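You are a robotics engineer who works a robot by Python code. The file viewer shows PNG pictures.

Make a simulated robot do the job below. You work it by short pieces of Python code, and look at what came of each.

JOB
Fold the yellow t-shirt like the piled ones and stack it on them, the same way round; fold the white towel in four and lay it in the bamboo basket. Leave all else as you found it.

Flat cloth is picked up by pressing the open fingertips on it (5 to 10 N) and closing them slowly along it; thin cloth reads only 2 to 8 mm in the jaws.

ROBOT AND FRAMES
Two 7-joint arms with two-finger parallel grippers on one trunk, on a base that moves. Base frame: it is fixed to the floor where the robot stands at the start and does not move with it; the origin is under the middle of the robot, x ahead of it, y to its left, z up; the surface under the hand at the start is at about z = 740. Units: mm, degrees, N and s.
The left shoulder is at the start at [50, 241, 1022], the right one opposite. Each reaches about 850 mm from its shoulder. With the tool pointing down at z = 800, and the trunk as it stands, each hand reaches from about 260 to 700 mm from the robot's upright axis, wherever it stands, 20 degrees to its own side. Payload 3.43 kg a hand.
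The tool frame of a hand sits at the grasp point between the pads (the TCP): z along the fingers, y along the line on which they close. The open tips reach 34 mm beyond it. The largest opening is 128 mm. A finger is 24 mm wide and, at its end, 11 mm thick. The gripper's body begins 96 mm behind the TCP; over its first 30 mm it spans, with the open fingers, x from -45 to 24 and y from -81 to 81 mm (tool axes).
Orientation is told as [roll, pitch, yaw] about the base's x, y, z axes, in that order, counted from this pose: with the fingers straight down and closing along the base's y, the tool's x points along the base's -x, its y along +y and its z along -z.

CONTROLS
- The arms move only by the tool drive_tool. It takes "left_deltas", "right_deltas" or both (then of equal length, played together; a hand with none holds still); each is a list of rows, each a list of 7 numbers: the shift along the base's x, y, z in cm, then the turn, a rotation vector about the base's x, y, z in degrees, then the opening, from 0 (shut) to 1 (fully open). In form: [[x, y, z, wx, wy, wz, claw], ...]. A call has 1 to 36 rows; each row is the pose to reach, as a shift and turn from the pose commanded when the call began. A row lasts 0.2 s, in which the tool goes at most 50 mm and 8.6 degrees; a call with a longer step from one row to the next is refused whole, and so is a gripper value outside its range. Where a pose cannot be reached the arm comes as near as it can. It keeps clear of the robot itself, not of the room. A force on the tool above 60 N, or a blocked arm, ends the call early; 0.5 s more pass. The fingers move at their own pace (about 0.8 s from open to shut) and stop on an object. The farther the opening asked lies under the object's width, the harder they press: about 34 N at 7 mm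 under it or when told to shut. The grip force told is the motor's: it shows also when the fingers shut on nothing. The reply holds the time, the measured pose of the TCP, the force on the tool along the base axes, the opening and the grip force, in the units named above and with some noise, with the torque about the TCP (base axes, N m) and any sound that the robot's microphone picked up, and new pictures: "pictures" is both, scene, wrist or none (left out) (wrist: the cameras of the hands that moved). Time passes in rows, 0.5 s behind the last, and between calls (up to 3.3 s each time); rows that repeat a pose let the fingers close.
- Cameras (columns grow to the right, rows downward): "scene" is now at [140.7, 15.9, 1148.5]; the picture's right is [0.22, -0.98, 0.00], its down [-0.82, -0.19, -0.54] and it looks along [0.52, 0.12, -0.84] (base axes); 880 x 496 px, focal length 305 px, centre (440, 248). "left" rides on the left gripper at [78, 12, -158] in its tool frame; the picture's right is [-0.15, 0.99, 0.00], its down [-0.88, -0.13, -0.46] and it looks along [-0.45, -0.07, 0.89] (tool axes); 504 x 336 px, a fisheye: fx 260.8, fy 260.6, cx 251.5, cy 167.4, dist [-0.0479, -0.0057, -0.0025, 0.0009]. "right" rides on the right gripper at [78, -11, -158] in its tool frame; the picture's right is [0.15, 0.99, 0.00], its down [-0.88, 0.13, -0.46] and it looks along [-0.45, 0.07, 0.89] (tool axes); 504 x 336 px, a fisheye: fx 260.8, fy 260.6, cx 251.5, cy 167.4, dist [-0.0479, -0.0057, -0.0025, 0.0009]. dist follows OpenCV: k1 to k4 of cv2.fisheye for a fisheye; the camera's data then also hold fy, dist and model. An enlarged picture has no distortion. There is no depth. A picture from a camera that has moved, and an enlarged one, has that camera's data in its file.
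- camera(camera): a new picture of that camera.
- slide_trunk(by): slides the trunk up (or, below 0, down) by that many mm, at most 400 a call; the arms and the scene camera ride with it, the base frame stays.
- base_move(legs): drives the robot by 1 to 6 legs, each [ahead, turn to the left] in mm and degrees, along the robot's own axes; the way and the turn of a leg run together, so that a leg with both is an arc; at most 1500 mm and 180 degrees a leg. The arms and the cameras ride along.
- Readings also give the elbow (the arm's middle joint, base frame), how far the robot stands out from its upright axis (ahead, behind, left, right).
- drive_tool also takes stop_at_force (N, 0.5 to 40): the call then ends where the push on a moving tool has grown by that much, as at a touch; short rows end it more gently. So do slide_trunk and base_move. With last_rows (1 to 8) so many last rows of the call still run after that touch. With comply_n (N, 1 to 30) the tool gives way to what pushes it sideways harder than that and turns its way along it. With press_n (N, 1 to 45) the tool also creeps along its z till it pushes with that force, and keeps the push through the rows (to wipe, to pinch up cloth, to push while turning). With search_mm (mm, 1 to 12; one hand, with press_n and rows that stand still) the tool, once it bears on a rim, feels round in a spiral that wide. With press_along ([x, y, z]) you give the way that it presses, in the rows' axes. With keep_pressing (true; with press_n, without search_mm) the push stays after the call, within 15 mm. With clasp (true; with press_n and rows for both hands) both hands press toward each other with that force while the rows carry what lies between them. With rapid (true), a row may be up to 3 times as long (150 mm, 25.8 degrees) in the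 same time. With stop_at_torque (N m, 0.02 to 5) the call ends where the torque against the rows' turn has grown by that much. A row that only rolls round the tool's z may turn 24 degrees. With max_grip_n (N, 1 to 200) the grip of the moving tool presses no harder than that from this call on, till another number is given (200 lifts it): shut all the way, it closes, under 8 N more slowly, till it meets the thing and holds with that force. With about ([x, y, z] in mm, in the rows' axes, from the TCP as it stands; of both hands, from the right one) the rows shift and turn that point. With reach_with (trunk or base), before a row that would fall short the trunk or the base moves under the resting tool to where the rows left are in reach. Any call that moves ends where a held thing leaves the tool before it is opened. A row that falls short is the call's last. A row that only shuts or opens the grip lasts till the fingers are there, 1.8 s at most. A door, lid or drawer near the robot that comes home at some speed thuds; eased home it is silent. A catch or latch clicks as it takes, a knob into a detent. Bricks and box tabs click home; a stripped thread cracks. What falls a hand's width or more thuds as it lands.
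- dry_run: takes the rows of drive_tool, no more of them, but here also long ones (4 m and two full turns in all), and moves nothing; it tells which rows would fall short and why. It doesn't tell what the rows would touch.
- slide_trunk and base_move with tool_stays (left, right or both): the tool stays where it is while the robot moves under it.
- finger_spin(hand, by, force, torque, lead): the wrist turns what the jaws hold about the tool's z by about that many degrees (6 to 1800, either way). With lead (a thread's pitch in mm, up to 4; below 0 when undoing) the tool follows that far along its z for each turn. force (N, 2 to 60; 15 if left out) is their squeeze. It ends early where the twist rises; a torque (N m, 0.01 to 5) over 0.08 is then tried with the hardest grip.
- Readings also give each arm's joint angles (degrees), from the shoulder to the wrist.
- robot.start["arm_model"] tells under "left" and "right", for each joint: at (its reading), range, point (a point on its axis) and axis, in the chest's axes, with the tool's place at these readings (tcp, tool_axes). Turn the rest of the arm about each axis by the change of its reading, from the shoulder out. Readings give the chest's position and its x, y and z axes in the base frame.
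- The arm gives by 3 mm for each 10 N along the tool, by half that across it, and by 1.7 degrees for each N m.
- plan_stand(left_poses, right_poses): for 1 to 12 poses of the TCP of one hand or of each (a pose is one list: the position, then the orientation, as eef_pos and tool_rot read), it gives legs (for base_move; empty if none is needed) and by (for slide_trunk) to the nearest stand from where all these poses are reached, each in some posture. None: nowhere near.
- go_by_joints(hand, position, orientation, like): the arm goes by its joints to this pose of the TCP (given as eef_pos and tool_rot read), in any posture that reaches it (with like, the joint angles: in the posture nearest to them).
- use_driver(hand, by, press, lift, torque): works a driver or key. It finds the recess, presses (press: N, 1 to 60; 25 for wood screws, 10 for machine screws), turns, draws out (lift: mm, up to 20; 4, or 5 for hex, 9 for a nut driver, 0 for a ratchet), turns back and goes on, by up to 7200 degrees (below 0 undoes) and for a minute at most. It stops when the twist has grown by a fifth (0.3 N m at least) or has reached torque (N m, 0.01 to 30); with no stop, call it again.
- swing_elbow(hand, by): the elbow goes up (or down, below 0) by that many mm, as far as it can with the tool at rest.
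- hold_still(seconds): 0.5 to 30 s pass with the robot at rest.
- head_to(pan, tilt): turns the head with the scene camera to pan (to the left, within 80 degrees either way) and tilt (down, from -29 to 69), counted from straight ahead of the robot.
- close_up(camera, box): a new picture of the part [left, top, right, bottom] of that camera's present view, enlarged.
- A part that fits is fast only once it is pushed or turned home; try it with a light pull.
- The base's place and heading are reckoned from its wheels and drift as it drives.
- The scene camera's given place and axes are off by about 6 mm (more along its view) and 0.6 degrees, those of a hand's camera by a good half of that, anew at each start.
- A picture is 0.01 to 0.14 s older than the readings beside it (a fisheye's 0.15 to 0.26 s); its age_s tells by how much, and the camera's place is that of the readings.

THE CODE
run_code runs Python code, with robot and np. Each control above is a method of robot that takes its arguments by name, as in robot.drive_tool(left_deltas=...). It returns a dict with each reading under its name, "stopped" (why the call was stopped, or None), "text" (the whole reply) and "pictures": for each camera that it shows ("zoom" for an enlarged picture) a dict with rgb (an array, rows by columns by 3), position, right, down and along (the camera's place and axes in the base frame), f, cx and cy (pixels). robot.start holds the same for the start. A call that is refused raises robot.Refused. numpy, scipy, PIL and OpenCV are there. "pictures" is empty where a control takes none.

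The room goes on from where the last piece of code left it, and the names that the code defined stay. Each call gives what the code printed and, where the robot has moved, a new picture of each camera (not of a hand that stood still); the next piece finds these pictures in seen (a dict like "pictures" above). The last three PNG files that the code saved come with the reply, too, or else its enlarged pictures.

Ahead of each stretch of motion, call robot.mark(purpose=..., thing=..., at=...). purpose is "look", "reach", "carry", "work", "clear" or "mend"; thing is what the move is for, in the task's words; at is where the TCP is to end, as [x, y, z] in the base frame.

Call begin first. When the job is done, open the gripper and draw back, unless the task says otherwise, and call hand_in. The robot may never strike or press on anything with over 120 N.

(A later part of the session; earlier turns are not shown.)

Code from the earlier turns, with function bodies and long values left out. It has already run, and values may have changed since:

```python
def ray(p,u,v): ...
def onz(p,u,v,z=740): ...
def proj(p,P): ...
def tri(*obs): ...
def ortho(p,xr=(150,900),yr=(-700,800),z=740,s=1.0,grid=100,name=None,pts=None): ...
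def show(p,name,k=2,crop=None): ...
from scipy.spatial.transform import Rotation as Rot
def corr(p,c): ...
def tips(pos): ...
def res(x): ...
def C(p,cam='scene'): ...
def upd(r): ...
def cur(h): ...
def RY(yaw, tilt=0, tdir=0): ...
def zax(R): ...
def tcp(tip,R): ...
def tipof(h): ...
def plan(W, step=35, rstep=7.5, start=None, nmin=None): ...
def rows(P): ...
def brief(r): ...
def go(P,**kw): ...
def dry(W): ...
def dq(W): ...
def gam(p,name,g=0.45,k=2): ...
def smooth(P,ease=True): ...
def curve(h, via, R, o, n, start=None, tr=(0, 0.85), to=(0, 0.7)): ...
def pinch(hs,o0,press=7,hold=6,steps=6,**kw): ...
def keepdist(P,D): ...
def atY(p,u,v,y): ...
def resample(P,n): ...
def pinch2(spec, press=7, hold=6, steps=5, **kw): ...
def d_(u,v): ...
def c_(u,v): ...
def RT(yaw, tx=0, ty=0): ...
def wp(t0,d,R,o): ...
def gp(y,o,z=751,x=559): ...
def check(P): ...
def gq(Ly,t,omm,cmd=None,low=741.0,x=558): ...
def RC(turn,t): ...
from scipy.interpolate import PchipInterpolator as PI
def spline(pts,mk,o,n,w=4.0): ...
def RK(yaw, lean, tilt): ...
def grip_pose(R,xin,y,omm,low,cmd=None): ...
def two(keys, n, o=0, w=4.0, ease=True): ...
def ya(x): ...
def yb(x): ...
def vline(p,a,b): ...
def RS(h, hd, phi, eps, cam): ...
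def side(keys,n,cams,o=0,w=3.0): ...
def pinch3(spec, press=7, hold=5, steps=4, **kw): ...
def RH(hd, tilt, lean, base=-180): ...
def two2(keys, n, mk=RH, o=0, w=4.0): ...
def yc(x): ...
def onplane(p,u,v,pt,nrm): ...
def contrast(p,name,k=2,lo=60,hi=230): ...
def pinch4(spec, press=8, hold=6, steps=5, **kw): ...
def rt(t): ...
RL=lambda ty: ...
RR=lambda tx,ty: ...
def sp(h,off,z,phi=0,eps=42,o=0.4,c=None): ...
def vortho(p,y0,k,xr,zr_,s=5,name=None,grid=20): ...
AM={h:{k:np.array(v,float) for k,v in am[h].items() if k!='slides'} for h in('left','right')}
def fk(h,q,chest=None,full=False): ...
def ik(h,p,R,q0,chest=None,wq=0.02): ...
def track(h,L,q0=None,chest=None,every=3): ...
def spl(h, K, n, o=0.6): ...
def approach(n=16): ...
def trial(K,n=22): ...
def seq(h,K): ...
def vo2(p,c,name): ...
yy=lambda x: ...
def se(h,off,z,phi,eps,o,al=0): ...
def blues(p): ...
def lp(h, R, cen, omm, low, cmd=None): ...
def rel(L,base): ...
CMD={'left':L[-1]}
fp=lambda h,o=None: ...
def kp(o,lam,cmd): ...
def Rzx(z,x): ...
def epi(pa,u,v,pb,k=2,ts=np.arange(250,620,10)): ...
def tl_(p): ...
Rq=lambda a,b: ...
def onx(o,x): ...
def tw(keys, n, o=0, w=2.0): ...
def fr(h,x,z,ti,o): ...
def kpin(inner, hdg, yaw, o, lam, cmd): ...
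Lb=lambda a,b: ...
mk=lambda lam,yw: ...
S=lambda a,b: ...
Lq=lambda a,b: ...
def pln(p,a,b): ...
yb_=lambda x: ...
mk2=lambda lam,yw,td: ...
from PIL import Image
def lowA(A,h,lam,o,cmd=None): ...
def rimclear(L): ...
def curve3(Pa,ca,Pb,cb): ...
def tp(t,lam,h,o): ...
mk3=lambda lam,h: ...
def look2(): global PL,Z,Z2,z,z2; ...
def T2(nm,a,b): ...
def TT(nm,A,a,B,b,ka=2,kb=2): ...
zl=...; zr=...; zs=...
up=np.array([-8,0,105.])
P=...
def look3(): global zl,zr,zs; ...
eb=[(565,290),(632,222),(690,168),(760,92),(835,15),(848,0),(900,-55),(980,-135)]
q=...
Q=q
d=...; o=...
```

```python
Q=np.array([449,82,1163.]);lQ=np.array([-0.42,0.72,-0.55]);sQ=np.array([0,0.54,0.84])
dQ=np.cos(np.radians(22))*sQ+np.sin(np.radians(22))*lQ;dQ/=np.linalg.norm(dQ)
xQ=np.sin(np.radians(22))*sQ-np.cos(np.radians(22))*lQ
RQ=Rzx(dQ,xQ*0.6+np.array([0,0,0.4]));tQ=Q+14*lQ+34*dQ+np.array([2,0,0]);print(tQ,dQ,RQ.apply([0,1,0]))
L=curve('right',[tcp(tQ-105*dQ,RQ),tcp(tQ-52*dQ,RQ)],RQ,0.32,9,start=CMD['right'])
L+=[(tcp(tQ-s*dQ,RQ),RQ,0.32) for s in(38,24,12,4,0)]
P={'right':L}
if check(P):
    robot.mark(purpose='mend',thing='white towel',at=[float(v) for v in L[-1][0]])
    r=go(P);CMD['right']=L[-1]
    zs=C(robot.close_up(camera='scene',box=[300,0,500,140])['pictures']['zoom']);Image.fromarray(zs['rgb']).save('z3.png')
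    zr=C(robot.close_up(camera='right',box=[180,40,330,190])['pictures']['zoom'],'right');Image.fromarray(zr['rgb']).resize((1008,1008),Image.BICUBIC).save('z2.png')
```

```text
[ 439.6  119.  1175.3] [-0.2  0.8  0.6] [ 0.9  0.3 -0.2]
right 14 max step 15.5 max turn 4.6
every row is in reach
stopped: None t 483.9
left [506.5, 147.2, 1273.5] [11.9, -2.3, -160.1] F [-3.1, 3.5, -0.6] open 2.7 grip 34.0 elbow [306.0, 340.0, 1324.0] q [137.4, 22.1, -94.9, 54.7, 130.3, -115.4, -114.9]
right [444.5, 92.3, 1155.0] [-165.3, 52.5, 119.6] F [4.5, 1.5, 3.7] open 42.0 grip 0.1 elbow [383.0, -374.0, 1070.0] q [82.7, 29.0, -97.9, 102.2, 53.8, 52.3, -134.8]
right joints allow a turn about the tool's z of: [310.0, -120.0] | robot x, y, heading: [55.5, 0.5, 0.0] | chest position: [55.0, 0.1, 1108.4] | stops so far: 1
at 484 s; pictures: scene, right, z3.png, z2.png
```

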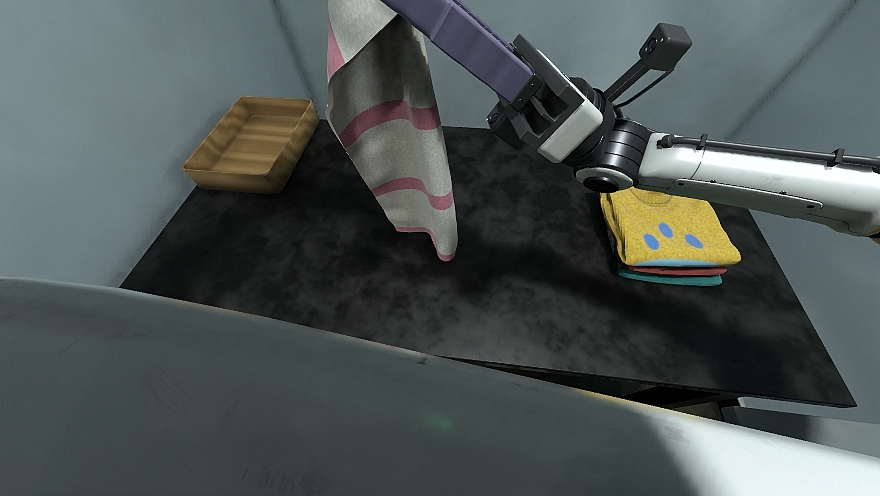

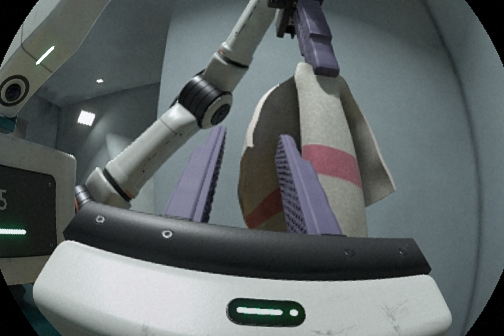

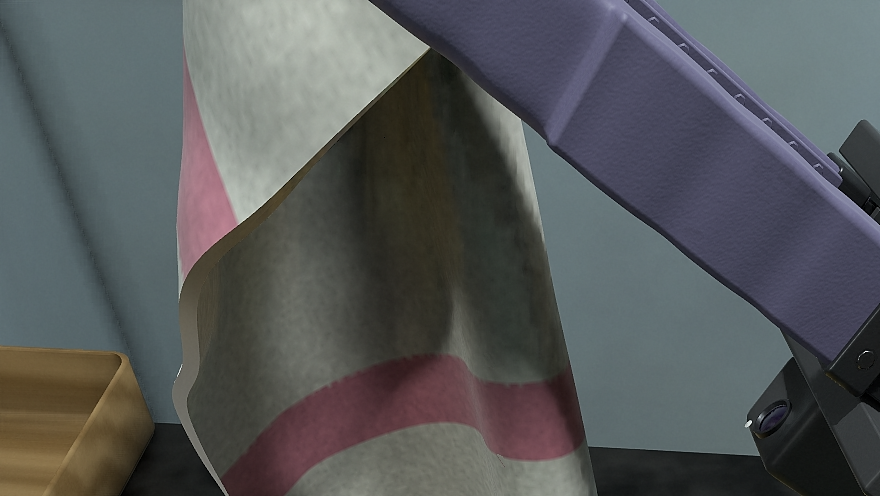

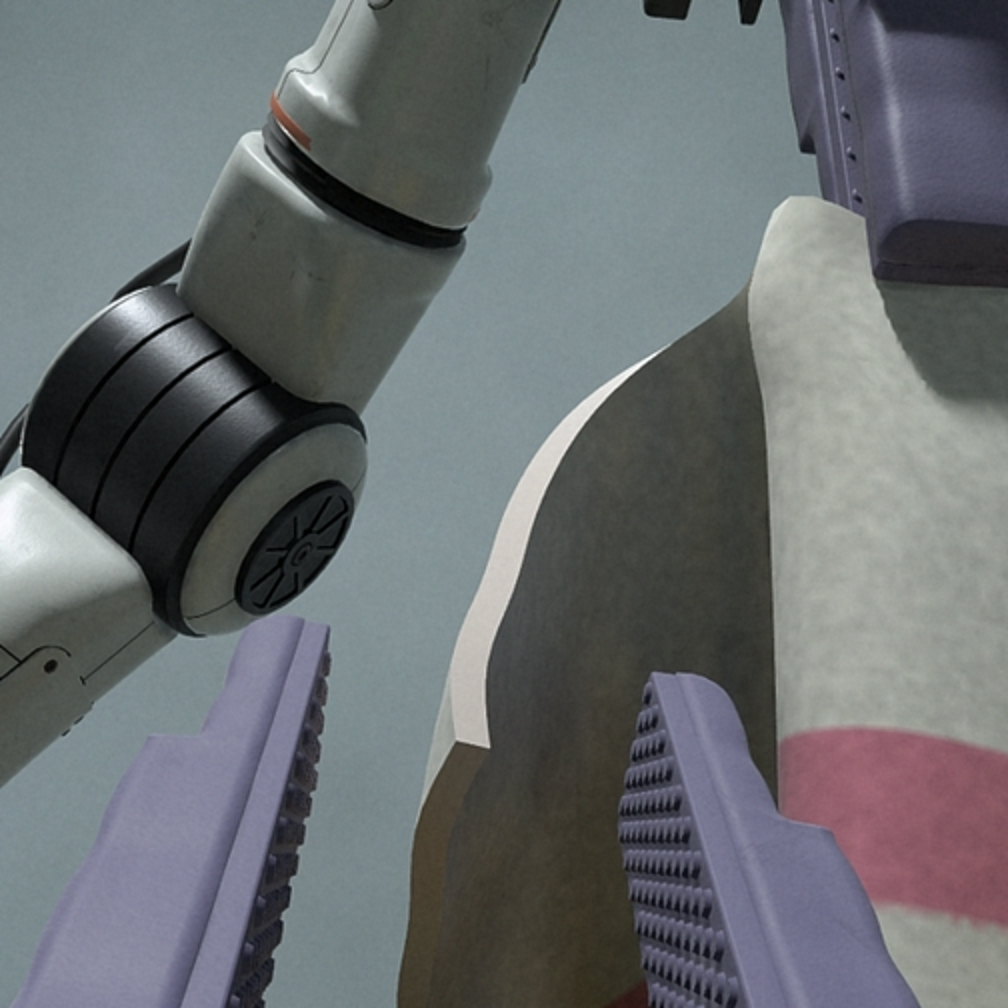

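```python
p,R,o=cur('right');tip=tipof('right');M=R.as_matrix()@np.diag([-1,1,-1])
def tool(q): return ((np.array(q)-tip)@M).round(1)
o_,d=ray(zr,473/2,745/2)
for t in range(150,215,10): print(t,tool(o_+d*t),(o_+d*t).round())
# long edge from scene, on the plane through the jaws' middle
n=M[:,1]
for uv in[(240,222),(300,170),(360,115),(430,48)]:
    o_,d=ray(zs,*uv);q=o_+d*((tip-o_)@n)/(d@n);print(uv,q.round(),tool(q))
```

```text
150 [ 20.5  -3.9 -54.4] [ 450.   64. 1160.]
160 [ 16.7  -3.3 -45.2] [ 448.   74. 1162.]
170 [ 12.9  -2.8 -36. ] [ 446.   83. 1164.]
180 [  9.   -2.2 -26.8] [ 444.   93. 1167.]
190 [  5.2  -1.6 -17.5] [ 442.  102. 1169.]
200 [ 1.4 -1.1 -8.3] [ 440.  112. 1171.]
210 [-2.5 -0.5  0.9] [ 438.  121. 1174.]
(240, 222) [ 419.  155. 1120.] [-68.4  -0.   -1.2]
(300, 170) [ 425.  140. 1129.] [-51.9   0.   -8. ]
(360, 115) [ 431.  127. 1138.] [-35.9  -0.  -14.3]
(430, 48) [ 437.  112. 1148.] [-17.9   0.  -21. ]
at 484 s; pictures: none, as the robot has not moved
```

```python
p0,R0_,_=CMD['right'];sh=M@np.array([-2,-1,2.])
L=[(p0+sh*min(1,(k+1)/2),R0_,o) for k,o in enumerate([0.22,0.1,0,0,0])]
robot.mark(purpose='mend',thing='white towel',at=[float(v) for v in L[-1][0]])
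r=upd(robot.drive_tool(right_deltas=rel(L,CMD['right'])));brief(r);CMD['right']=L[-1]
zr=C(robot.close_up(camera='right',box=[180,40,330,190])['pictures']['zoom'],'right');Image.fromarray(zr['rgb']).save('z2.png')
def slerpP(p0,R0_,keys,n,o):
    # keys: list of (tip,R); smooth path through them
    from scipy.spatial.transform import RotationSpline
    T=[p0+34*zax(R0_)]+[np.array(k[0],float) for k in keys];Rs=Rot.concatenate([R0_]+[k[1] for k in keys])
    dd=[max(np.linalg.norm(T[i+1]-T[i]),3*np.degrees((Rs[i+1]*Rs[i].inv()).magnitude()),1) for i in range(len(T)-1)]
    s=np.r_[0,np.cumsum(dd)];f=PI(s,np.array(T));g=RotationSpline(s,Rs);out=[]
    for k in range(1,n+1):
        t=k/n;e=0.7*t+0.3*(3*t*t-2*t**3);R=g(e*s[-1]);out.append((tcp(f(e*s[-1]),R),R,o))
    return out
for y1,y2 in[(-50,0),(-130,-180)]:
    L=slerpP(*CMD['right'][:2],[((455,95,1230),RT(-85,10,65)),((475,75,1268),RT(y1,22,22)),((480,72,1272),RT(y2,25,8))],30,0)
    print(y2);track('right',L,every=6)
print(AM['right']['range'])
```

```text
stopped: None t 485.7
left [506.5, 147.2, 1273.6] [11.9, -2.3, -160.1] F [-3.2, 3.4, -0.7] open 2.7 grip 33.3 elbow [306.0, 340.0, 1324.0] q [137.4, 22.1, -94.9, 54.7, 130.3, -115.4, -114.9]
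right [443.0, 94.5, 1154.7] [-165.3, 52.5, 119.5] F [4.2, 1.1, 4.2] open 3.0 grip 34.3 elbow [384.0, -372.0, 1069.0] q [82.5, 28.7, -97.7, 102.3, 53.9, 52.0, -135.2]
right joints allow a turn about the tool's z of: [320.0, -120.0] | robot x, y, heading: [55.5, 0.5, 0.0] | chest position: [55.0, 0.1, 1108.4] | stops so far: 1
0
right 1 [  86.   31.  -98.  105.   54.   48. -134.] 0.0 0.0 elbow [ 379. -385. 1087.]
right 7 [ 125.   41. -113.  115.   46.   24. -110.] 0.0 0.0 elbow [ 311. -431. 1243.]
right 13 [ 168.   20. -136.  100.   17.   40.  -68.] 0.0 0.0 elbow [ 181. -333. 1395.]
right 19 [ 168.    4. -128.   73.  -13.   70.  -70.] 0.0 0.0 elbow [ 183. -248. 1409.]
right 25 [ 164.   -3. -122.   60.  -23.   84. -102.] 0.0 0.0 elbow [ 201. -206. 1402.]
right 30 [ 162.   -6. -119.   56.  -30.   89. -125.] 0.0 0.0 elbow [ 208. -190. 1397.]
-180
right 1 [  86.   31.  -98.  104.   53.   49. -134.] 0.0 0.0 elbow [ 380. -383. 1085.]
right 7 [ 118.   40. -110.  112.   43.   30. -115.] 0.0 0.0 elbow [ 327. -426. 1221.]
right 13 [ 167.   23. -138.  106.   30.   35.  -76.] 0.0 0.0 elbow [ 187. -347. 1388.]
right 19 [ 168.    7. -127.   78.  -13.   65.   -8.] 0.0 0.0 elbow [ 181. -265. 1409.]
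right 25 [ 168.   -5. -129.   62.  -15.   80.   26.] 0.0 0.0 elbow [ 181. -199. 1406.]
right 30 [ 168.  -10. -131.   56.  -16.   86.   49.] 0.0 0.0 elbow [ 181. -171. 1401.]
[[ -66.  170.]
 [ -23.  147.]
 [-147.  147.]
 [   2.  144.]
 [-164.  164.]
 [-115.  115.]
 [-172.  172.]]
at 486 s; pictures: scene, right, z2.png
```

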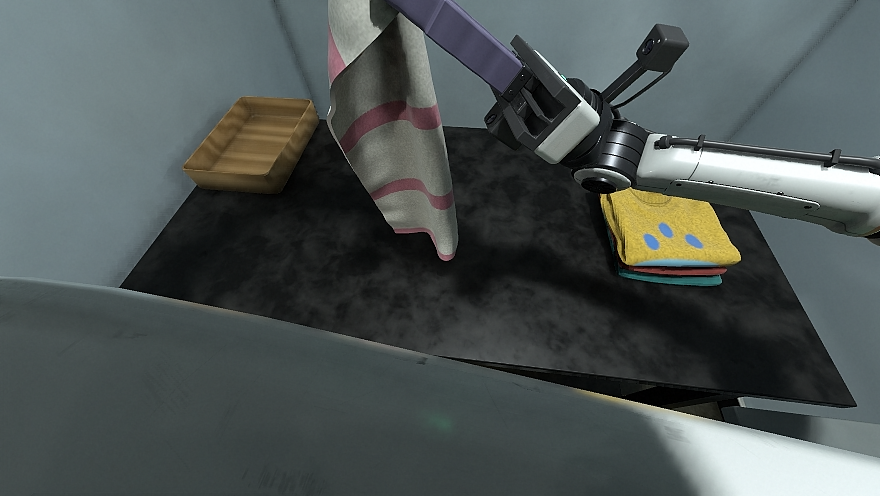

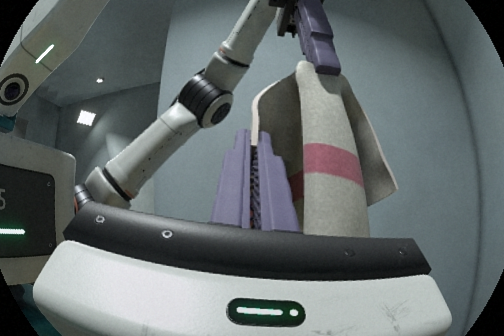

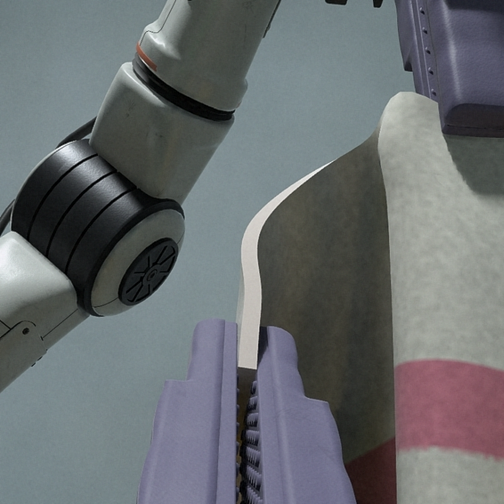

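```python
hh=np.radians(-105);dA=np.array([np.cos(hh)*0.966,np.sin(hh)*0.966,-0.26]);RL2=Rzx(dA,(0,0,-1))
p0,R0_,_=CMD['left']
Ll=[(p0+np.array([0,4,-6]),R0_,0.14),(p0+np.array([0,10,-9]),R0_,0.26),(p0+np.array([0,24,-5]),R0_,0.32)]
Ll+=curve('left',[(510,330,1290),(500,380,1080),tcp((490,250,935),RL2)],RL2,0.4,27,start=Ll[-1],tr=(0.05,0.95))
Lr=[CMD['right']]*5+slerpP(*CMD['right'][:2],[((455,92,1228),RT(-85,10,65)),((475,75,1268),RT(-110,22,24)),((480,72,1272),RT(-140,25,8))],25,0)
P={'left':Ll,'right':Lr}
print([int(np.linalg.norm(a[0]-b[0])) for a,b in zip(Ll,Lr)])
if check(P):
    robot.mark(purpose='mend',thing='white towel',at=[float(v) for v in Lr[-1][0]])
    r=go(P);CMD['left']=Ll[-1];CMD['right']=Lr[-1]
```

```text
[140, 140, 150, 156, 163, 169, 177, 185, 195, 205, 215, 227, 238, 251, 263, 276, 289, 303, 317, 332, 347, 361, 373, 383, 391, 399, 405, 410, 415, 418]
left 30 max step 19.7 max turn 3.5
right 30 max step 10.2 max turn 6.8
every row is in reach
stopped: None t 493.1
left [498.6, 281.1, 943.6] [0.9, -74.7, -105.8] F [-0.9, 2.1, 2.3] open 49.6 grip 0.1 elbow [263.0, 506.0, 1071.0] q [77.2, 62.2, -89.7, 66.9, 161.7, -96.1, -105.1]
right [466.3, 67.3, 1302.2] [10.0, 24.2, -139.7] F [1.9, 1.0, -0.4] open 3.0 grip 34.0 elbow [214.0, -192.0, 1393.9] q [160.9, -5.8, -116.5, 55.6, -32.0, 89.4, 16.4]
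left joints allow a turn about the tool's z of: [70.0, -270.0] | right joints allow a turn about the tool's z of: [160.0, -200.0] | robot x, y, heading: [55.5, 0.5, 0.0] | chest position: [55.1, -0.0, 1107.2] | stops so far: 1
at 493 s; pictures: scene, right, left
```

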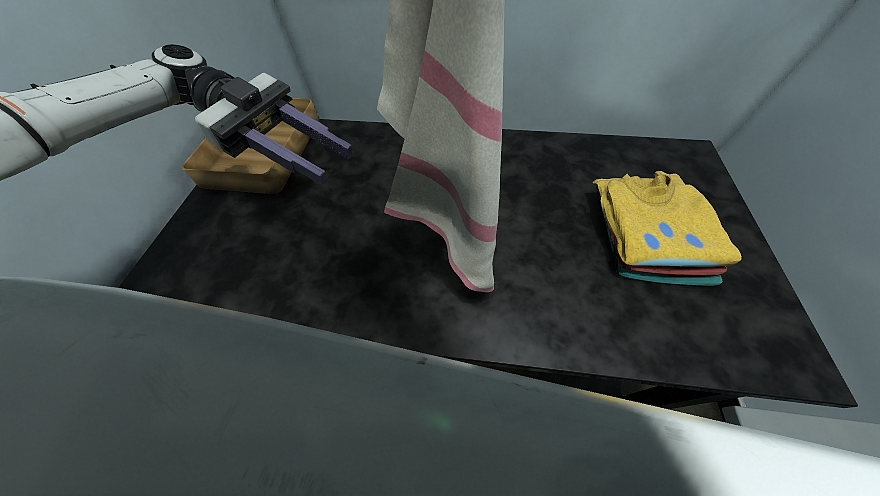

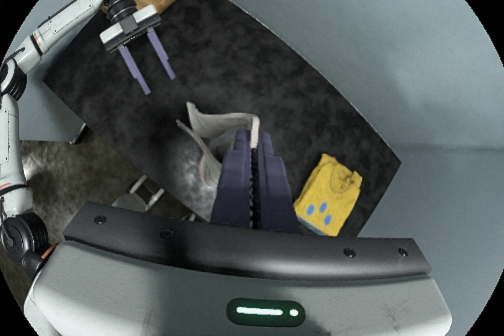

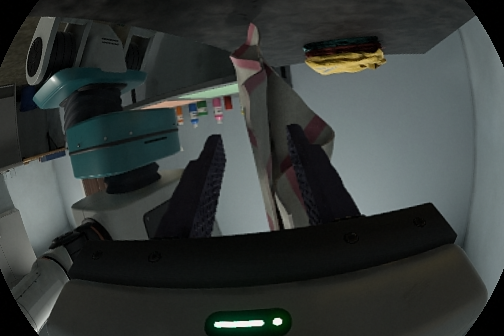

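```python
def look3(bs=[320,0,560,310],br=[130,40,330,240],bl=[150,0,380,250]):
    global zs,zr,zl
    zs=C(robot.close_up(camera='scene',box=bs)['pictures']['zoom']);Image.fromarray(zs['rgb']).resize((1760,992),Image.BICUBIC).save('z3.png')
    zr=C(robot.close_up(camera='right',box=br)['pictures']['zoom'],'right');Image.fromarray(zr['rgb']).resize((1008,1008),Image.BICUBIC).save('z2.png')
    zl=C(robot.close_up(camera='left',box=bl)['pictures']['zoom'],'left');Image.fromarray((255*(zl['rgb']/255.)**0.7).astype(np.uint8)).resize((1008,1008),Image.BICUBIC).save('z1.png')
look3()
```

```text
at 496 s; pictures: z3.png, z2.png, z1.png
```

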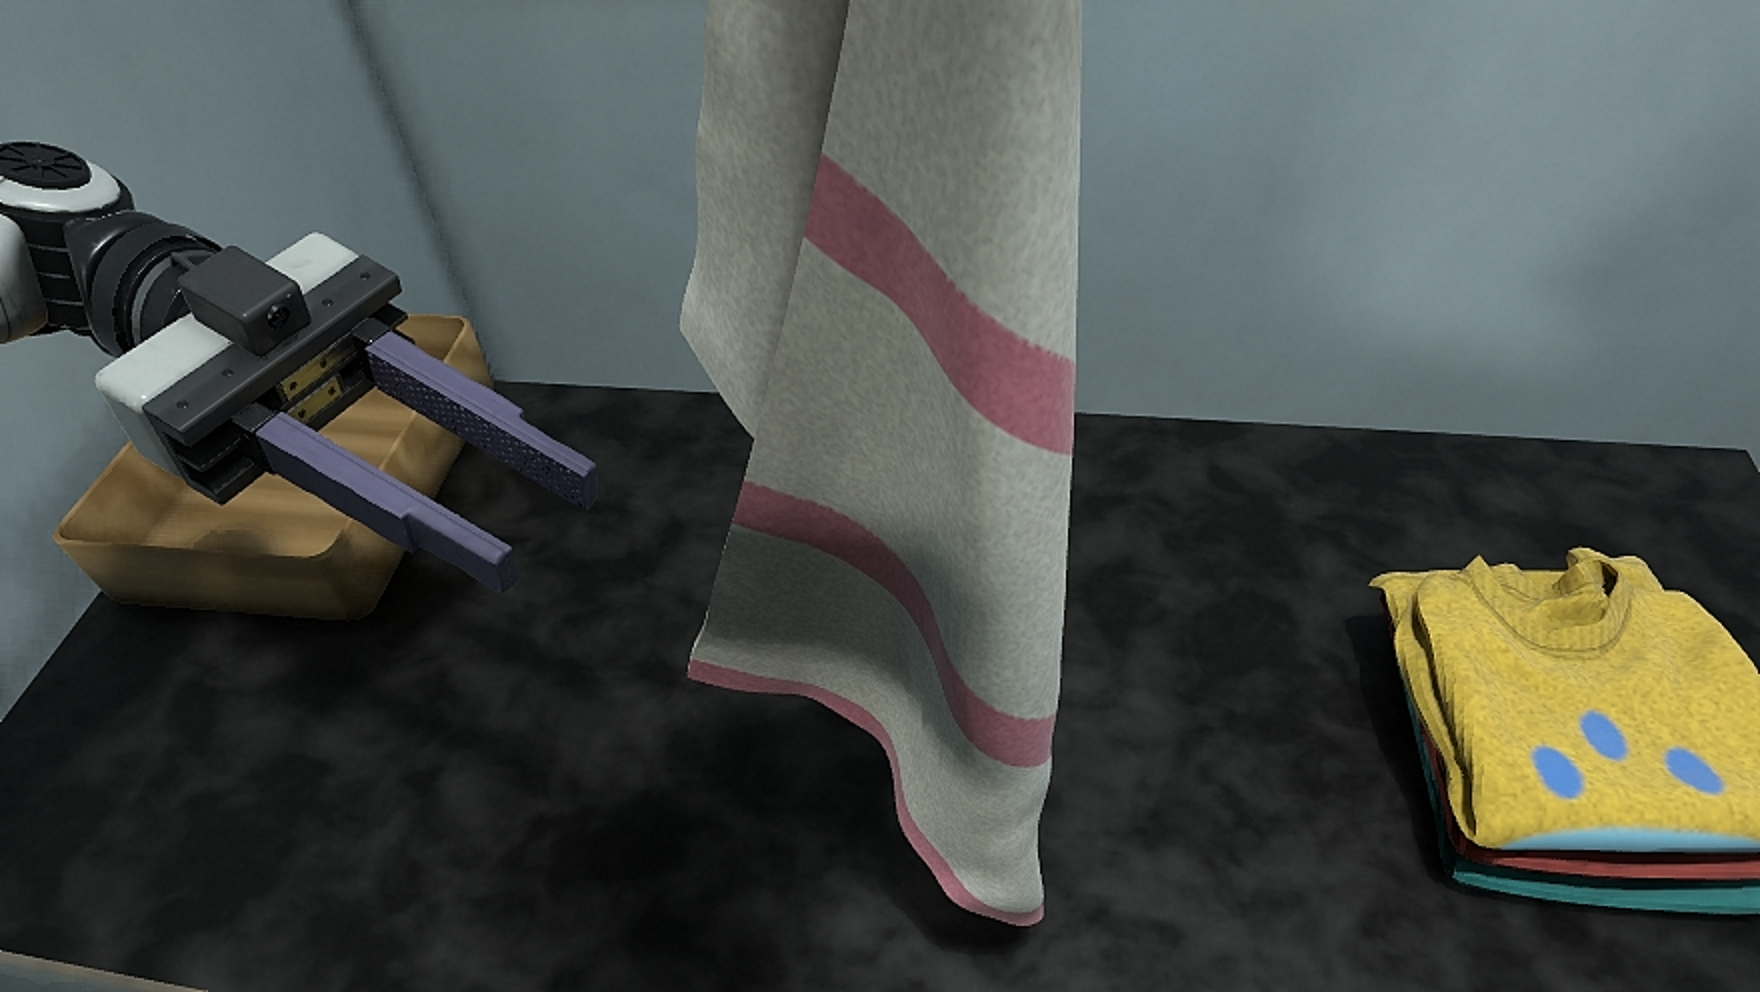

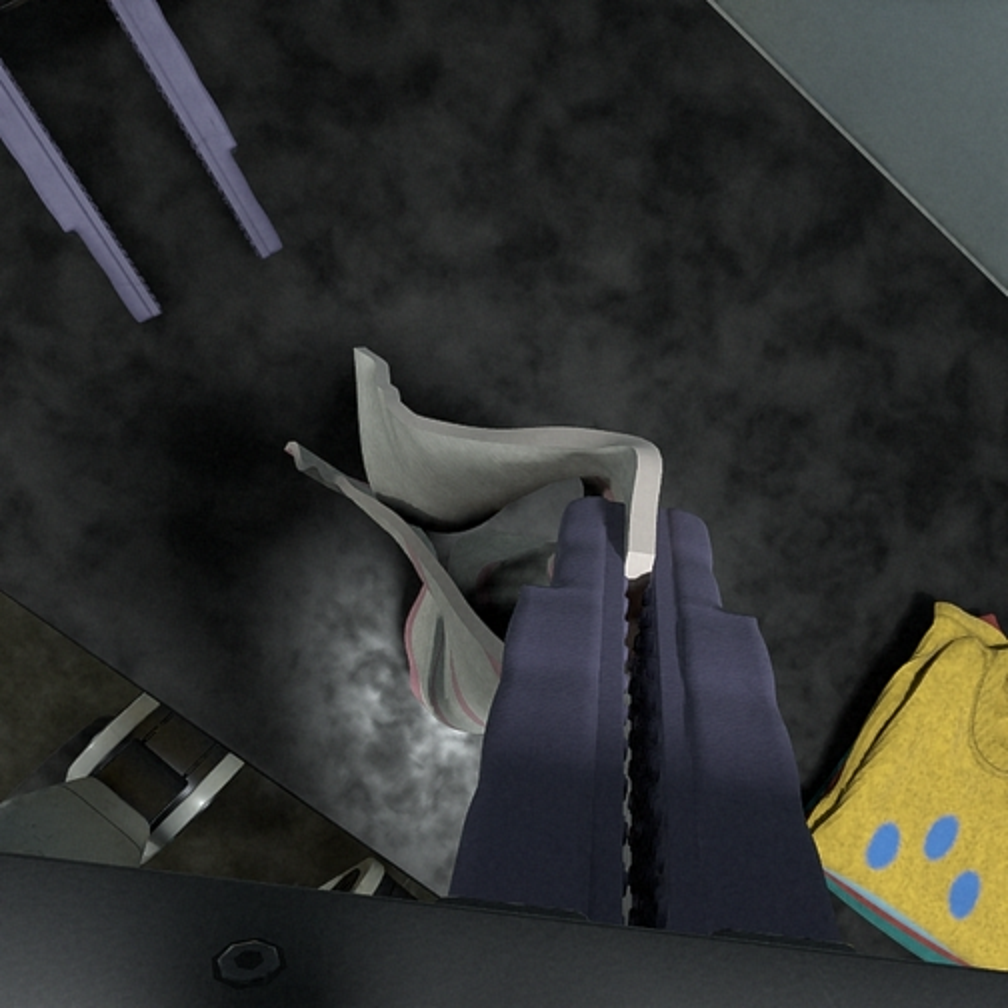

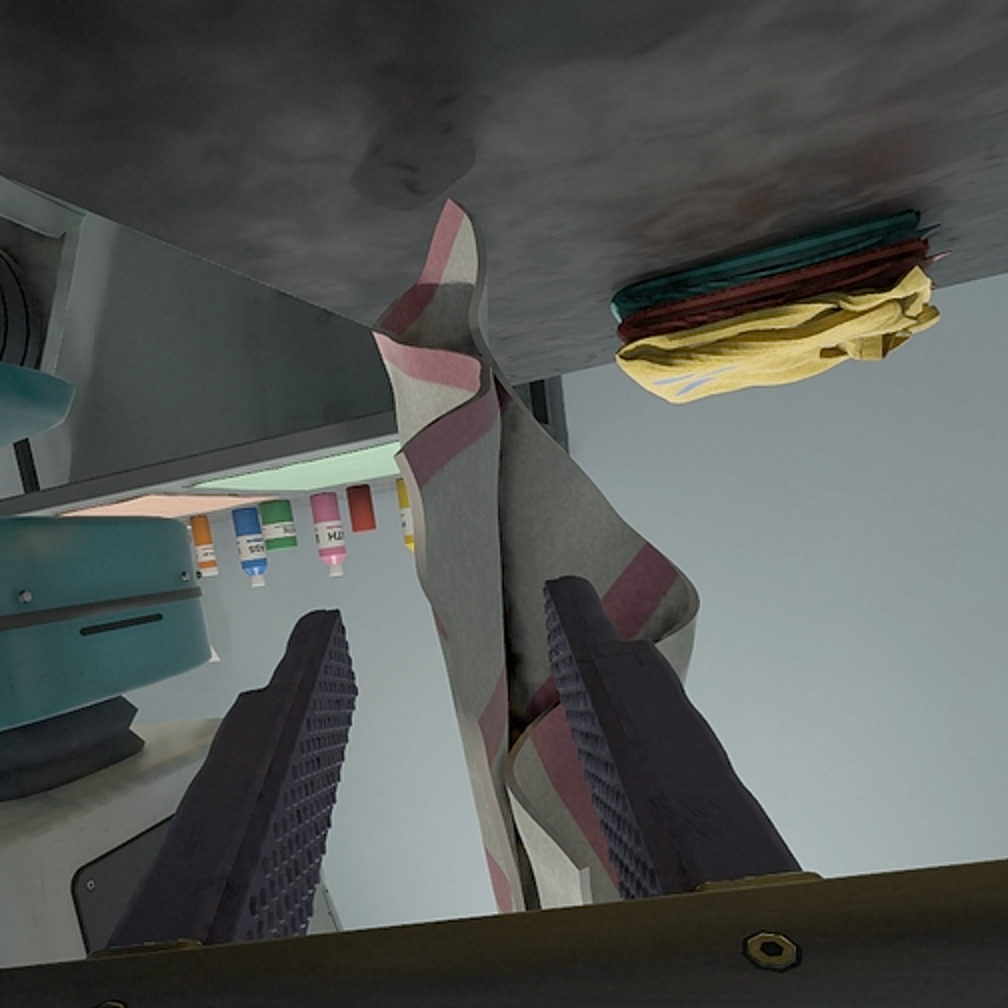

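```python
print('Qp',tri((zs,689/2,677/2),(zl,373/2,332/2),(zr,289/2,446/2)),tri((zs,689/2,677/2),(zl,373/2,332/2)))
TT('stripe end on long edge',zs,(692,660),zl,(381,355))
TT('kink',zs,(707,615),zl,(398,450))
TT('stripe2 low',zs,(732,524),zl,(398,455));TT('stripe2 up',zs,(744,482),zl,(418,488))
TT('stripe2 low b',zs,(732,524),zl,(420,580));TT('stripe2 up b',zs,(744,482),zl,(440,640))
print('short edge')
for q,e,b in curve3(zl,[(u/2,v/2) for u,v in[(400,340),(430,347),(460,353),(480,362)]],zs,[(u/2,v/2) for u,v in[(689,677),(740,690),(805,695),(860,725),(885,755),(897,820)]]): print(q,e,b*2)
print('long edge')
for q,e,b in curve3(zl,[(u/2,v/2) for u,v in[(381,355),(392,390),(398,430),(398,455),(410,500),(420,570),(440,640),(460,720)]],zs,[(u/2,v/2) for u,v in[(689,677),(692,650),(707,615),(732,524),(744,482),(805,238),(822,152)]]): print(q,e,b*2)
print(tipof('right'))
```

```text
Qp (array([467.5, 191.2, 852.6]), [10.7, 7.4, 7.1]) (array([472.9, 199.1, 851.7]), [7.2, 7.2])
stripe end on long edge (array([475.7, 197.9, 859.4]), [9.2, 9.2])
kink (array([476.1, 186.2, 888.4]), [13.3, 13.3])
stripe2 low (array([492.5, 185.3, 904.5]), [34.6, 34.6])
stripe2 up (array([497.2, 178.2, 919.6]), [39.1, 39.1])
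stripe2 low b (array([475.5, 166.6, 937.4]), [21.3, 21.3])
stripe2 up b (array([474.4, 155. , 962. ]), [20.9, 20.9])
short edge
[436.3  78.7 822.3] 0.0 [896. 820.]
[479.3 185.9 852.5] 0.0 [710. 682.]
[481.2 155.8 849.7] 0.0 [768. 692.]
[483.3 136.6 849.9] 0.2 [804. 694.]
long edge
[471.4 196.3 856.7] 5.1 [688. 676.]
[468.9 192.1 864.8] 2.0 [688. 676.]
[465.7 187.7 875.1] 0.1 [690. 674.]
[463.5 185.2 882.3] 0.0 [690. 668.]
[464.1 181.3 896.6] 0.1 [692. 648.]
[460.4 170.5 920.1] 0.0 [704. 624.]
[460.9 160.3 946.8] 0.1 [716. 582.]
[460.4 147.9 980.7] 0.1 [732. 524.]
[ 480.6   71.7 1271.7]
at 496 s; pictures: none, as the robot has not moved
```

```python
print('Qp',tri((zs,689/2,677/2),(zl,398/2,455/2),(zr,289/2,446/2)),tri((zs,689/2,677/2),(zl,398/2,455/2)))
TT('stripe end on long edge',zs,(692,660),zl,(418,488))
print('short edge')
for q,e,b in curve3(zl,[(u/2,v/2) for u,v in[(415,440),(440,420),(465,402),(485,388)]],zs,[(u/2,v/2) for u,v in[(689,677),(740,690),(805,695),(860,725),(885,755),(897,820)]]): print(q,e,b*2)
print('long edge')
for q,e,b in curve3(zl,[(u/2,v/2) for u,v in[(410,485),(417,530),(420,570),(440,640),(460,720)]],zs,[(u/2,v/2) for u,v in[(689,677),(692,650),(707,615),(732,524),(744,482),(805,238),(822,152)]]): print(q,e,b*2)
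```

```text
Qp (array([461.5, 183. , 881.1]), [2.7, 1.5, 1.6]) (array([461.3, 184.2, 881.2]), [2.0, 2.0])
stripe end on long edge (array([464.7, 181.4, 891.7]), [3.0, 3.0])
short edge
[461.2 157.3 875.1] 0.0 [746. 690.]
[467.9 144.8 868.3] 0.0 [778. 692.]
[474.8 133.1 861.8] 0.5 [804. 694.]
[481.2 134.2 857.1] 2.9 [804. 694.]
long edge
[465.5 183.1 892.1] 0.1 [692. 652.]
[463.5 176.8 906.5] 0.0 [698. 636.]
[460.4 170.5 920.1] 0.0 [704. 624.]
[460.9 160.3 946.8] 0.1 [716. 582.]
[460.4 147.9 980.7] 0.1 [732. 524.]
at 496 s; pictures: none, as the robot has not moved
```

```python
hh=np.radians(-94);dA=np.array([np.cos(hh)*0.955,np.sin(hh)*0.955,-0.30]);dA/=np.linalg.norm(dA);RL3=Rzx(dA,(0.0,0.3,-0.95))
tA=np.array([463.,147,887])
L=curve('left',[tcp(tA-90*dA,RL3),tcp(tA-52*dA,RL3)],RL3,0.33,6,start=CMD['left'])
L+=[(tcp(tA-s*dA,RL3),RL3,0.33) for s in(36,21,9,2,0)]
P={'left':L}
if check(P):
    robot.mark(purpose='mend',thing='white towel',at=[float(v) for v in L[-1][0]])
    r=go(P);CMD['left']=L[-1]
    zs=C(robot.close_up(camera='scene',box=[340,150,480,260])['pictures']['zoom']);Image.fromarray(zs['rgb']).save('z3.png')
    zl=C(robot.close_up(camera='left',box=[170,40,340,210])['pictures']['zoom'],'left');Image.fromarray((255*(zl['rgb']/255.)**0.7).astype(np.uint8)).resize((1008,1008),Image.BICUBIC).save('z1.png')
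```

```text
left 11 max step 16.0 max turn 2.3
every row is in reach
stopped: None t 499.0
left [465.4, 179.4, 897.2] [-3.4, -72.9, -90.4] F [-2.3, 2.4, 1.6] open 42.6 grip 0.1 elbow [219.0, 525.0, 1054.0] q [63.6, 69.6, -82.7, 97.2, 157.3, -62.2, -98.6]
right [466.1, 67.5, 1302.3] [10.0, 24.2, -139.6] F [2.3, 1.1, -0.3] open 3.0 grip 34.2 elbow [214.0, -193.0, 1395.0] q [161.0, -5.7, -116.6, 56.0, -31.9, 89.2, 16.3]
left joints allow a turn about the tool's z of: [80.0, -270.0] | robot x, y, heading: [55.5, 0.5, 0.0] | chest position: [55.1, -0.0, 1108.1] | stops so far: 1
at 499 s; pictures: scene, left, z3.png, z1.png
```

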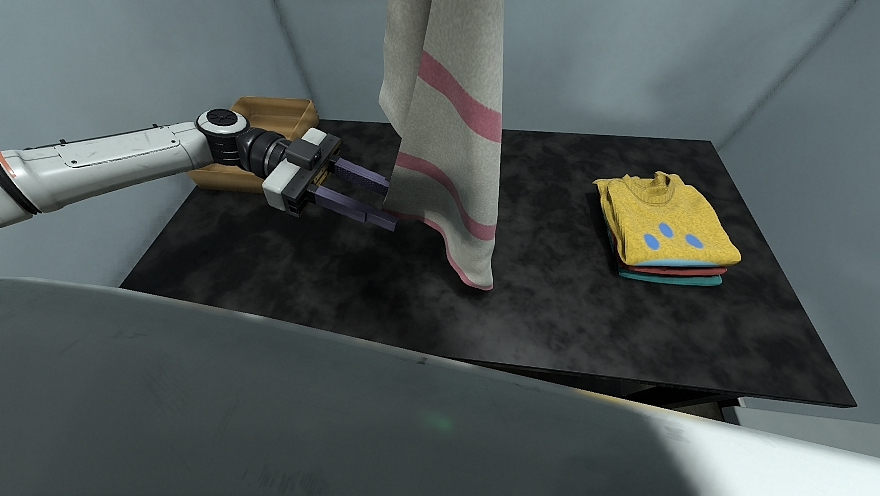

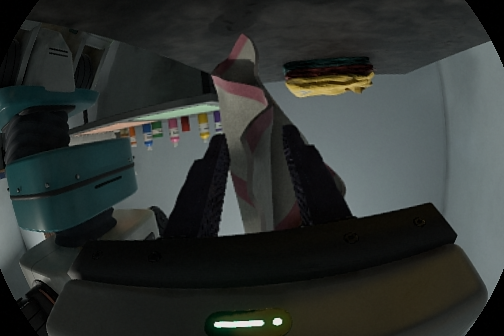

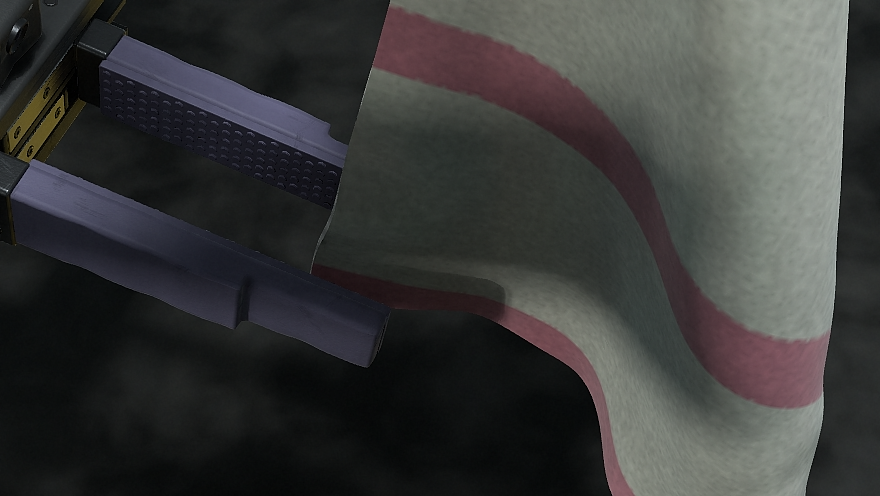

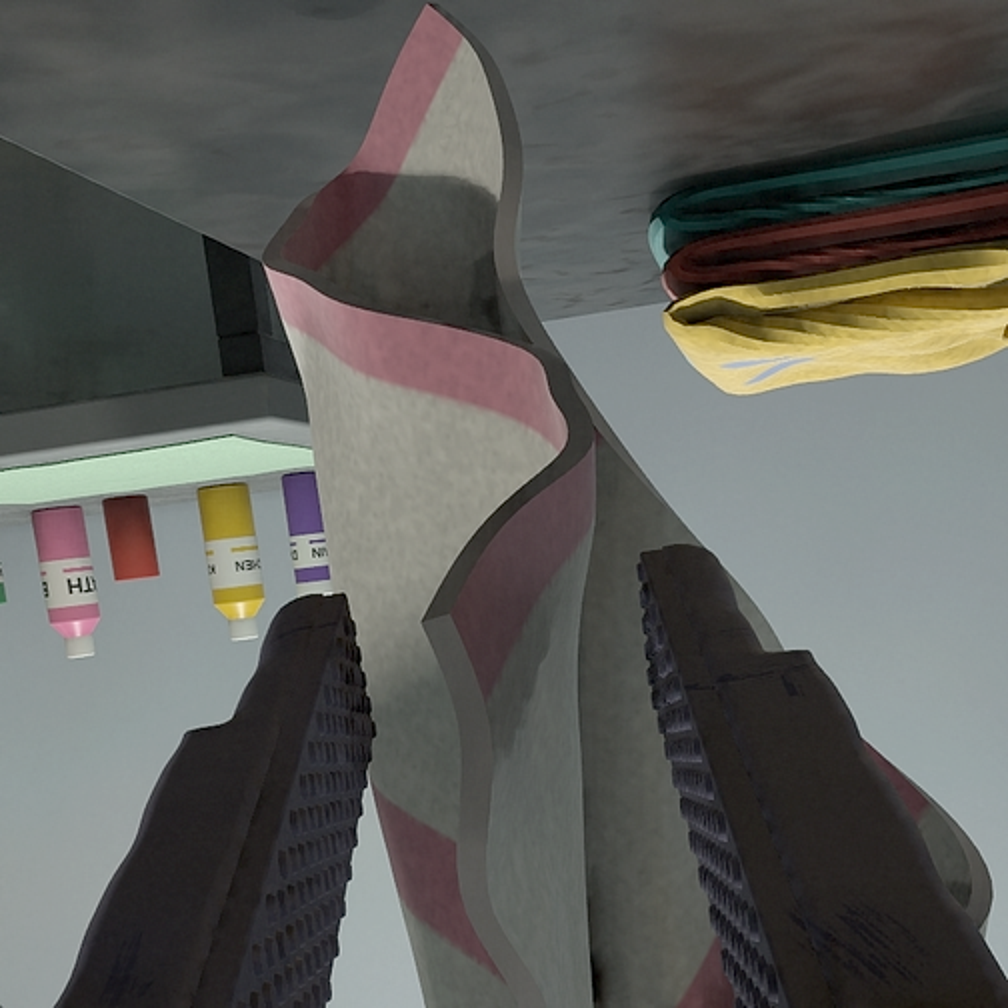

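```python
p,R,o=cur('left');tip=tipof('left');M=R.as_matrix()@np.diag([-1,1,-1])
q=tri((zs,315,264),(zl,478/2,698/2));print(q,tool(q[0]))
q2=tri((zs,322,237),(zl,470/2,790/2));print(q2,tool(q2[0]))
o_,d=ray(zl,436/2,620/2);print([tool(o_+d*t) for t in(160,170,180)])
p0,R0_,_=CMD['left'];sh=M@np.array([-1,-1,1.5])
L=[(p0+sh*min(1,(k+1)/2),R0_,o) for k,o in enumerate([0.22,0.1,0,0,0])]
robot.mark(purpose='mend',thing='white towel',at=[float(v) for v in L[-1][0]])
r=upd(robot.drive_tool(left_deltas=rel(L,CMD['left'])));brief(r);CMD['left']=L[-1]
tl=tipof('left');tr_=tipof('right');M0=(tl+tr_)/2;v0=(tl-tr_)/2;r0=np.linalg.norm(v0);print(2*r0)
M1=np.array([480.,130,1085]);v1=np.array([0,1.,0])
ax=np.cross(v0/r0,v1);ang=np.arccos(v0@v1/r0);ax/=np.linalg.norm(ax)
RL0=cur('left')[1];RR0=cur('right')[1];RL1=RT(-90,12,-3);RR1=RT(-270,12,16)
n=24;P={'left':[],'right':[]}
for k in range(1,n+1):
    t=k/n;e=0.6*t+0.4*(3*t*t-2*t**3)
    v=Rot.from_rotvec(ax*ang*e).apply(v0/r0)*(r0-10*np.sin(np.pi*e)**0.5-6*e);Mm=M0+(M1-M0)*e
    Ra=Rot.from_rotvec((RL1*RL0.inv()).as_rotvec()*e)*RL0;Rb=Rot.from_rotvec((RR1*RR0.inv()).as_rotvec()*e)*RR0
    P['left'].append((tcp(Mm+v,Ra),Ra,0));P['right'].append((tcp(Mm-v,Rb),Rb,0))
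print(np.degrees((RR1*RR0.inv()).as_rotvec()))
if r['left_opening']>2 and check(P):
    robot.mark(purpose='work',thing='white towel',at=[float(v) for v in P['left'][-1][0]])
    r=go(P);CMD['left']=P['left'][-1];CMD['right']=P['right'][-1]
```

```text
(array([461.8, 180.3, 890.1]), [2.2, 2.2]) [  7.   -3.5 -32.5]
(array([460. , 175. , 904.1]), [0.3, 0.3]) [ -7.9  -5.2 -31.5]
[array([ 20.1,  -4.8, -40.7]), array([ 16.6,  -5.6, -31.4]), array([ 13.1,  -6.5, -22. ])]
stopped: None t 505.4
left [464.2, 177.8, 897.1] [-3.2, -72.9, -90.5] F [-1.6, 2.7, 2.0] open 4.6 grip 4.5 elbow [219.0, 525.0, 1054.0] q [63.4, 69.7, -82.6, 97.7, 157.2, -61.8, -98.5]
right [466.1, 67.5, 1302.3] [10.0, 24.2, -139.6] F [2.4, 1.1, 0.0] open 3.0 grip 34.0 elbow [214.0, -193.0, 1395.0] q [161.0, -5.7, -116.6, 56.0, -31.9, 89.2, 16.3]
left joints allow a turn about the tool's z of: [80.0, -270.0] | robot x, y, heading: [55.5, 0.5, 0.0] | chest position: [55.0, 0.1, 1108.1] | stops so far: 1
392.02522414731123
[  45.6   32.8 -120.5]
left 24 max step 13.6 max turn 3.6
right 24 max step 11.9 max turn 6.6
every row is in reach
stopped: None t 510.6
left [472.9, 321.5, 1118.7] [11.8, -2.7, -89.7] F [-1.6, 1.8, 1.4] open 4.6 grip 4.0 elbow [250.0, 507.0, 1178.0] q [114.2, 62.3, -73.5, 103.0, 104.8, -113.3, -43.9]
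right [472.0, -69.6, 1117.3] [-11.6, -16.1, 90.1] F [2.4, 1.2, 2.8] open 3.0 grip 34.2 elbow [247.0, -377.0, 1348.0] q [151.6, 29.0, -122.6, 103.5, -40.3, 65.7, 148.2]
left joints allow a turn about the tool's z of: [120.0, -220.0] | right joints allow a turn about the tool's z of: [40.0, -340.0] | robot x, y, heading: [55.5, 0.5, 0.0] | chest position: [55.0, 0.1, 1107.3] | stops so far: 1
at 511 s; pictures: scene, right, left
```

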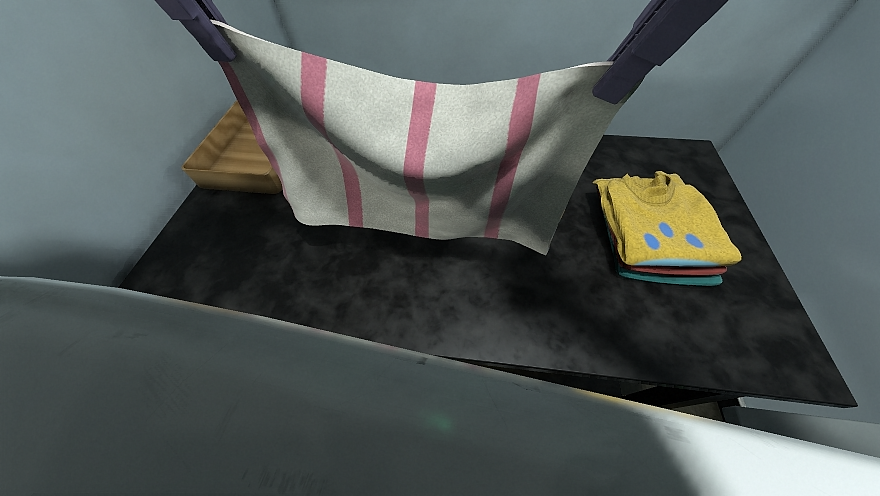

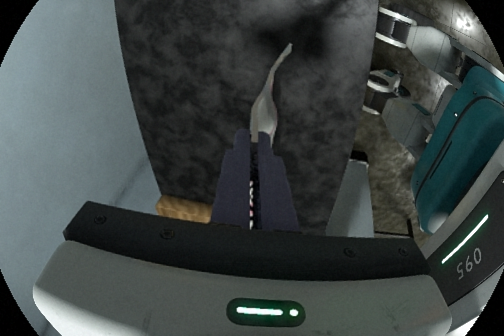

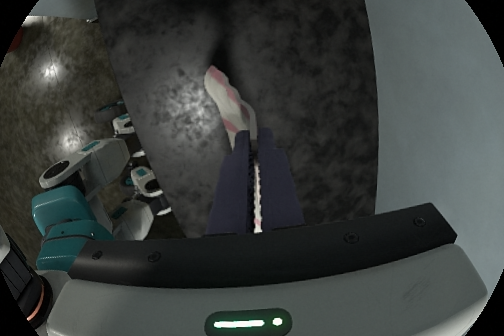

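```python
ps=C(robot.camera(camera='scene')['pictures']['scene']);show(ps,'s.png',3,crop=(140,0,700,290))
pl=C(robot.camera(camera='left')['pictures']['left'],'left');pr=C(robot.camera(camera='right')['pictures']['right'],'right')
show(pl,'l.png',4,crop=(160,0,360,200));show(pr,'r.png',4,crop=(160,0,360,200))
print(tipof('left'),tipof('right'))
def twR(h,ti,hd_,side=16):
    return Rot.from_euler('z',hd_,degrees=True)*(RT(-90,ti,-1.5) if h=='left' else Rot.from_rotvec([0,-np.radians(ti),0])*RT(90,0,side))
def tw(keys,n,o=0,w=2.0):
    A=np.array(keys,float);dd=np.maximum(np.linalg.norm(np.diff(A[:,:2],axis=0),axis=1),w*np.abs(np.diff(A[:,4])));s=np.r_[0,np.cumsum(np.maximum(dd,1))];f=PI(s,A)
    P={'left':[],'right':[]}
    for k in range(1,n+1):
        t=k/n;e=0.6*t+0.4*(3*t*t-2*t**3);x,z,yc,D,ti,hd_=f(e*s[-1]);u=np.array([-np.sin(np.radians(hd_)),np.cos(np.radians(hd_)),0])
        for h,sg in(('left',1),('right',-1)):
            R=twR(h,ti,hd_,18);P[h].append((tcp(np.array([x,yc,z])+sg*u*D/2,R),R,o))
    return P
F1=[(480,1085,130,380,12,0),(468,1052,133,392,8,0),(478,1022,135,398,5,0),(520,996,135,399,3,0),(572,958,135,399,2,0),(630,902,135,399,3,0),(688,832,135,399,8,0)]
F2=[(688,832,135,399,8,0),(668,849,135,403,14,0),(622,855,135,405,24,0),(572,832,135,406,34,0),(541,787,135,406,42,0),(534,764,135,406,44,0)]
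P=tw(F1,20);P2=tw(F2,13)
print(dq({h:P[h]+P2[h] for h in P}))
track('right',P['right']+P2['right'],every=4)
```

```text
[ 479.9  320.  1085.5] [ 478.8  -60.4 1085.3]
right hand would fall short: row 33 (row 33: joint 5, 7 at its end (1 is at the shoulder); short by 5.0 mm and 1.0 degrees; another posture of the arm reaches the last pose; with reach_with the robot looks for a place from which the rows are in reach)
right 1 [ 150.   32. -122.  106.  -41.   64.  145.] 0.0 0.0 elbow [ 251. -389. 1338.]
right 5 [ 142.   31. -125.  105.  -41.   62.  143.] 0.0 0.0 elbow [ 283. -385. 1318.]
right 9 [ 130.   25. -126.   89.  -41.   63.  134.] 0.0 0.0 elbow [ 333. -357. 1284.]
right 13 [ 119.   19. -127.   74.  -42.   62.  126.] 0.0 0.0 elbow [ 372. -329. 1240.]
right 17 [ 109.   15. -127.   62.  -44.   59.  120.] 0.0 0.0 elbow [ 396. -305. 1197.]
right 21 [ 108.   15. -129.   65.  -47.   51.  120.] 0.0 0.0 elbow [ 397. -308. 1190.]
right 25 [ 127.   18. -145.  101.  -71.   21.  153.] 0.0 0.0 elbow [ 353. -325. 1274.]
right 29 [  68.   44.  -84.  124. -142.   66.  170.] 0.0 0.0 elbow [ 325. -443. 1022.]
right 33 [  51.   45.  -81.  126. -162.   65.  170.] 1.6 1.7 elbow [ 289. -445.  961.]
at 513 s; pictures: scene, s.png, l.png, r.png
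```

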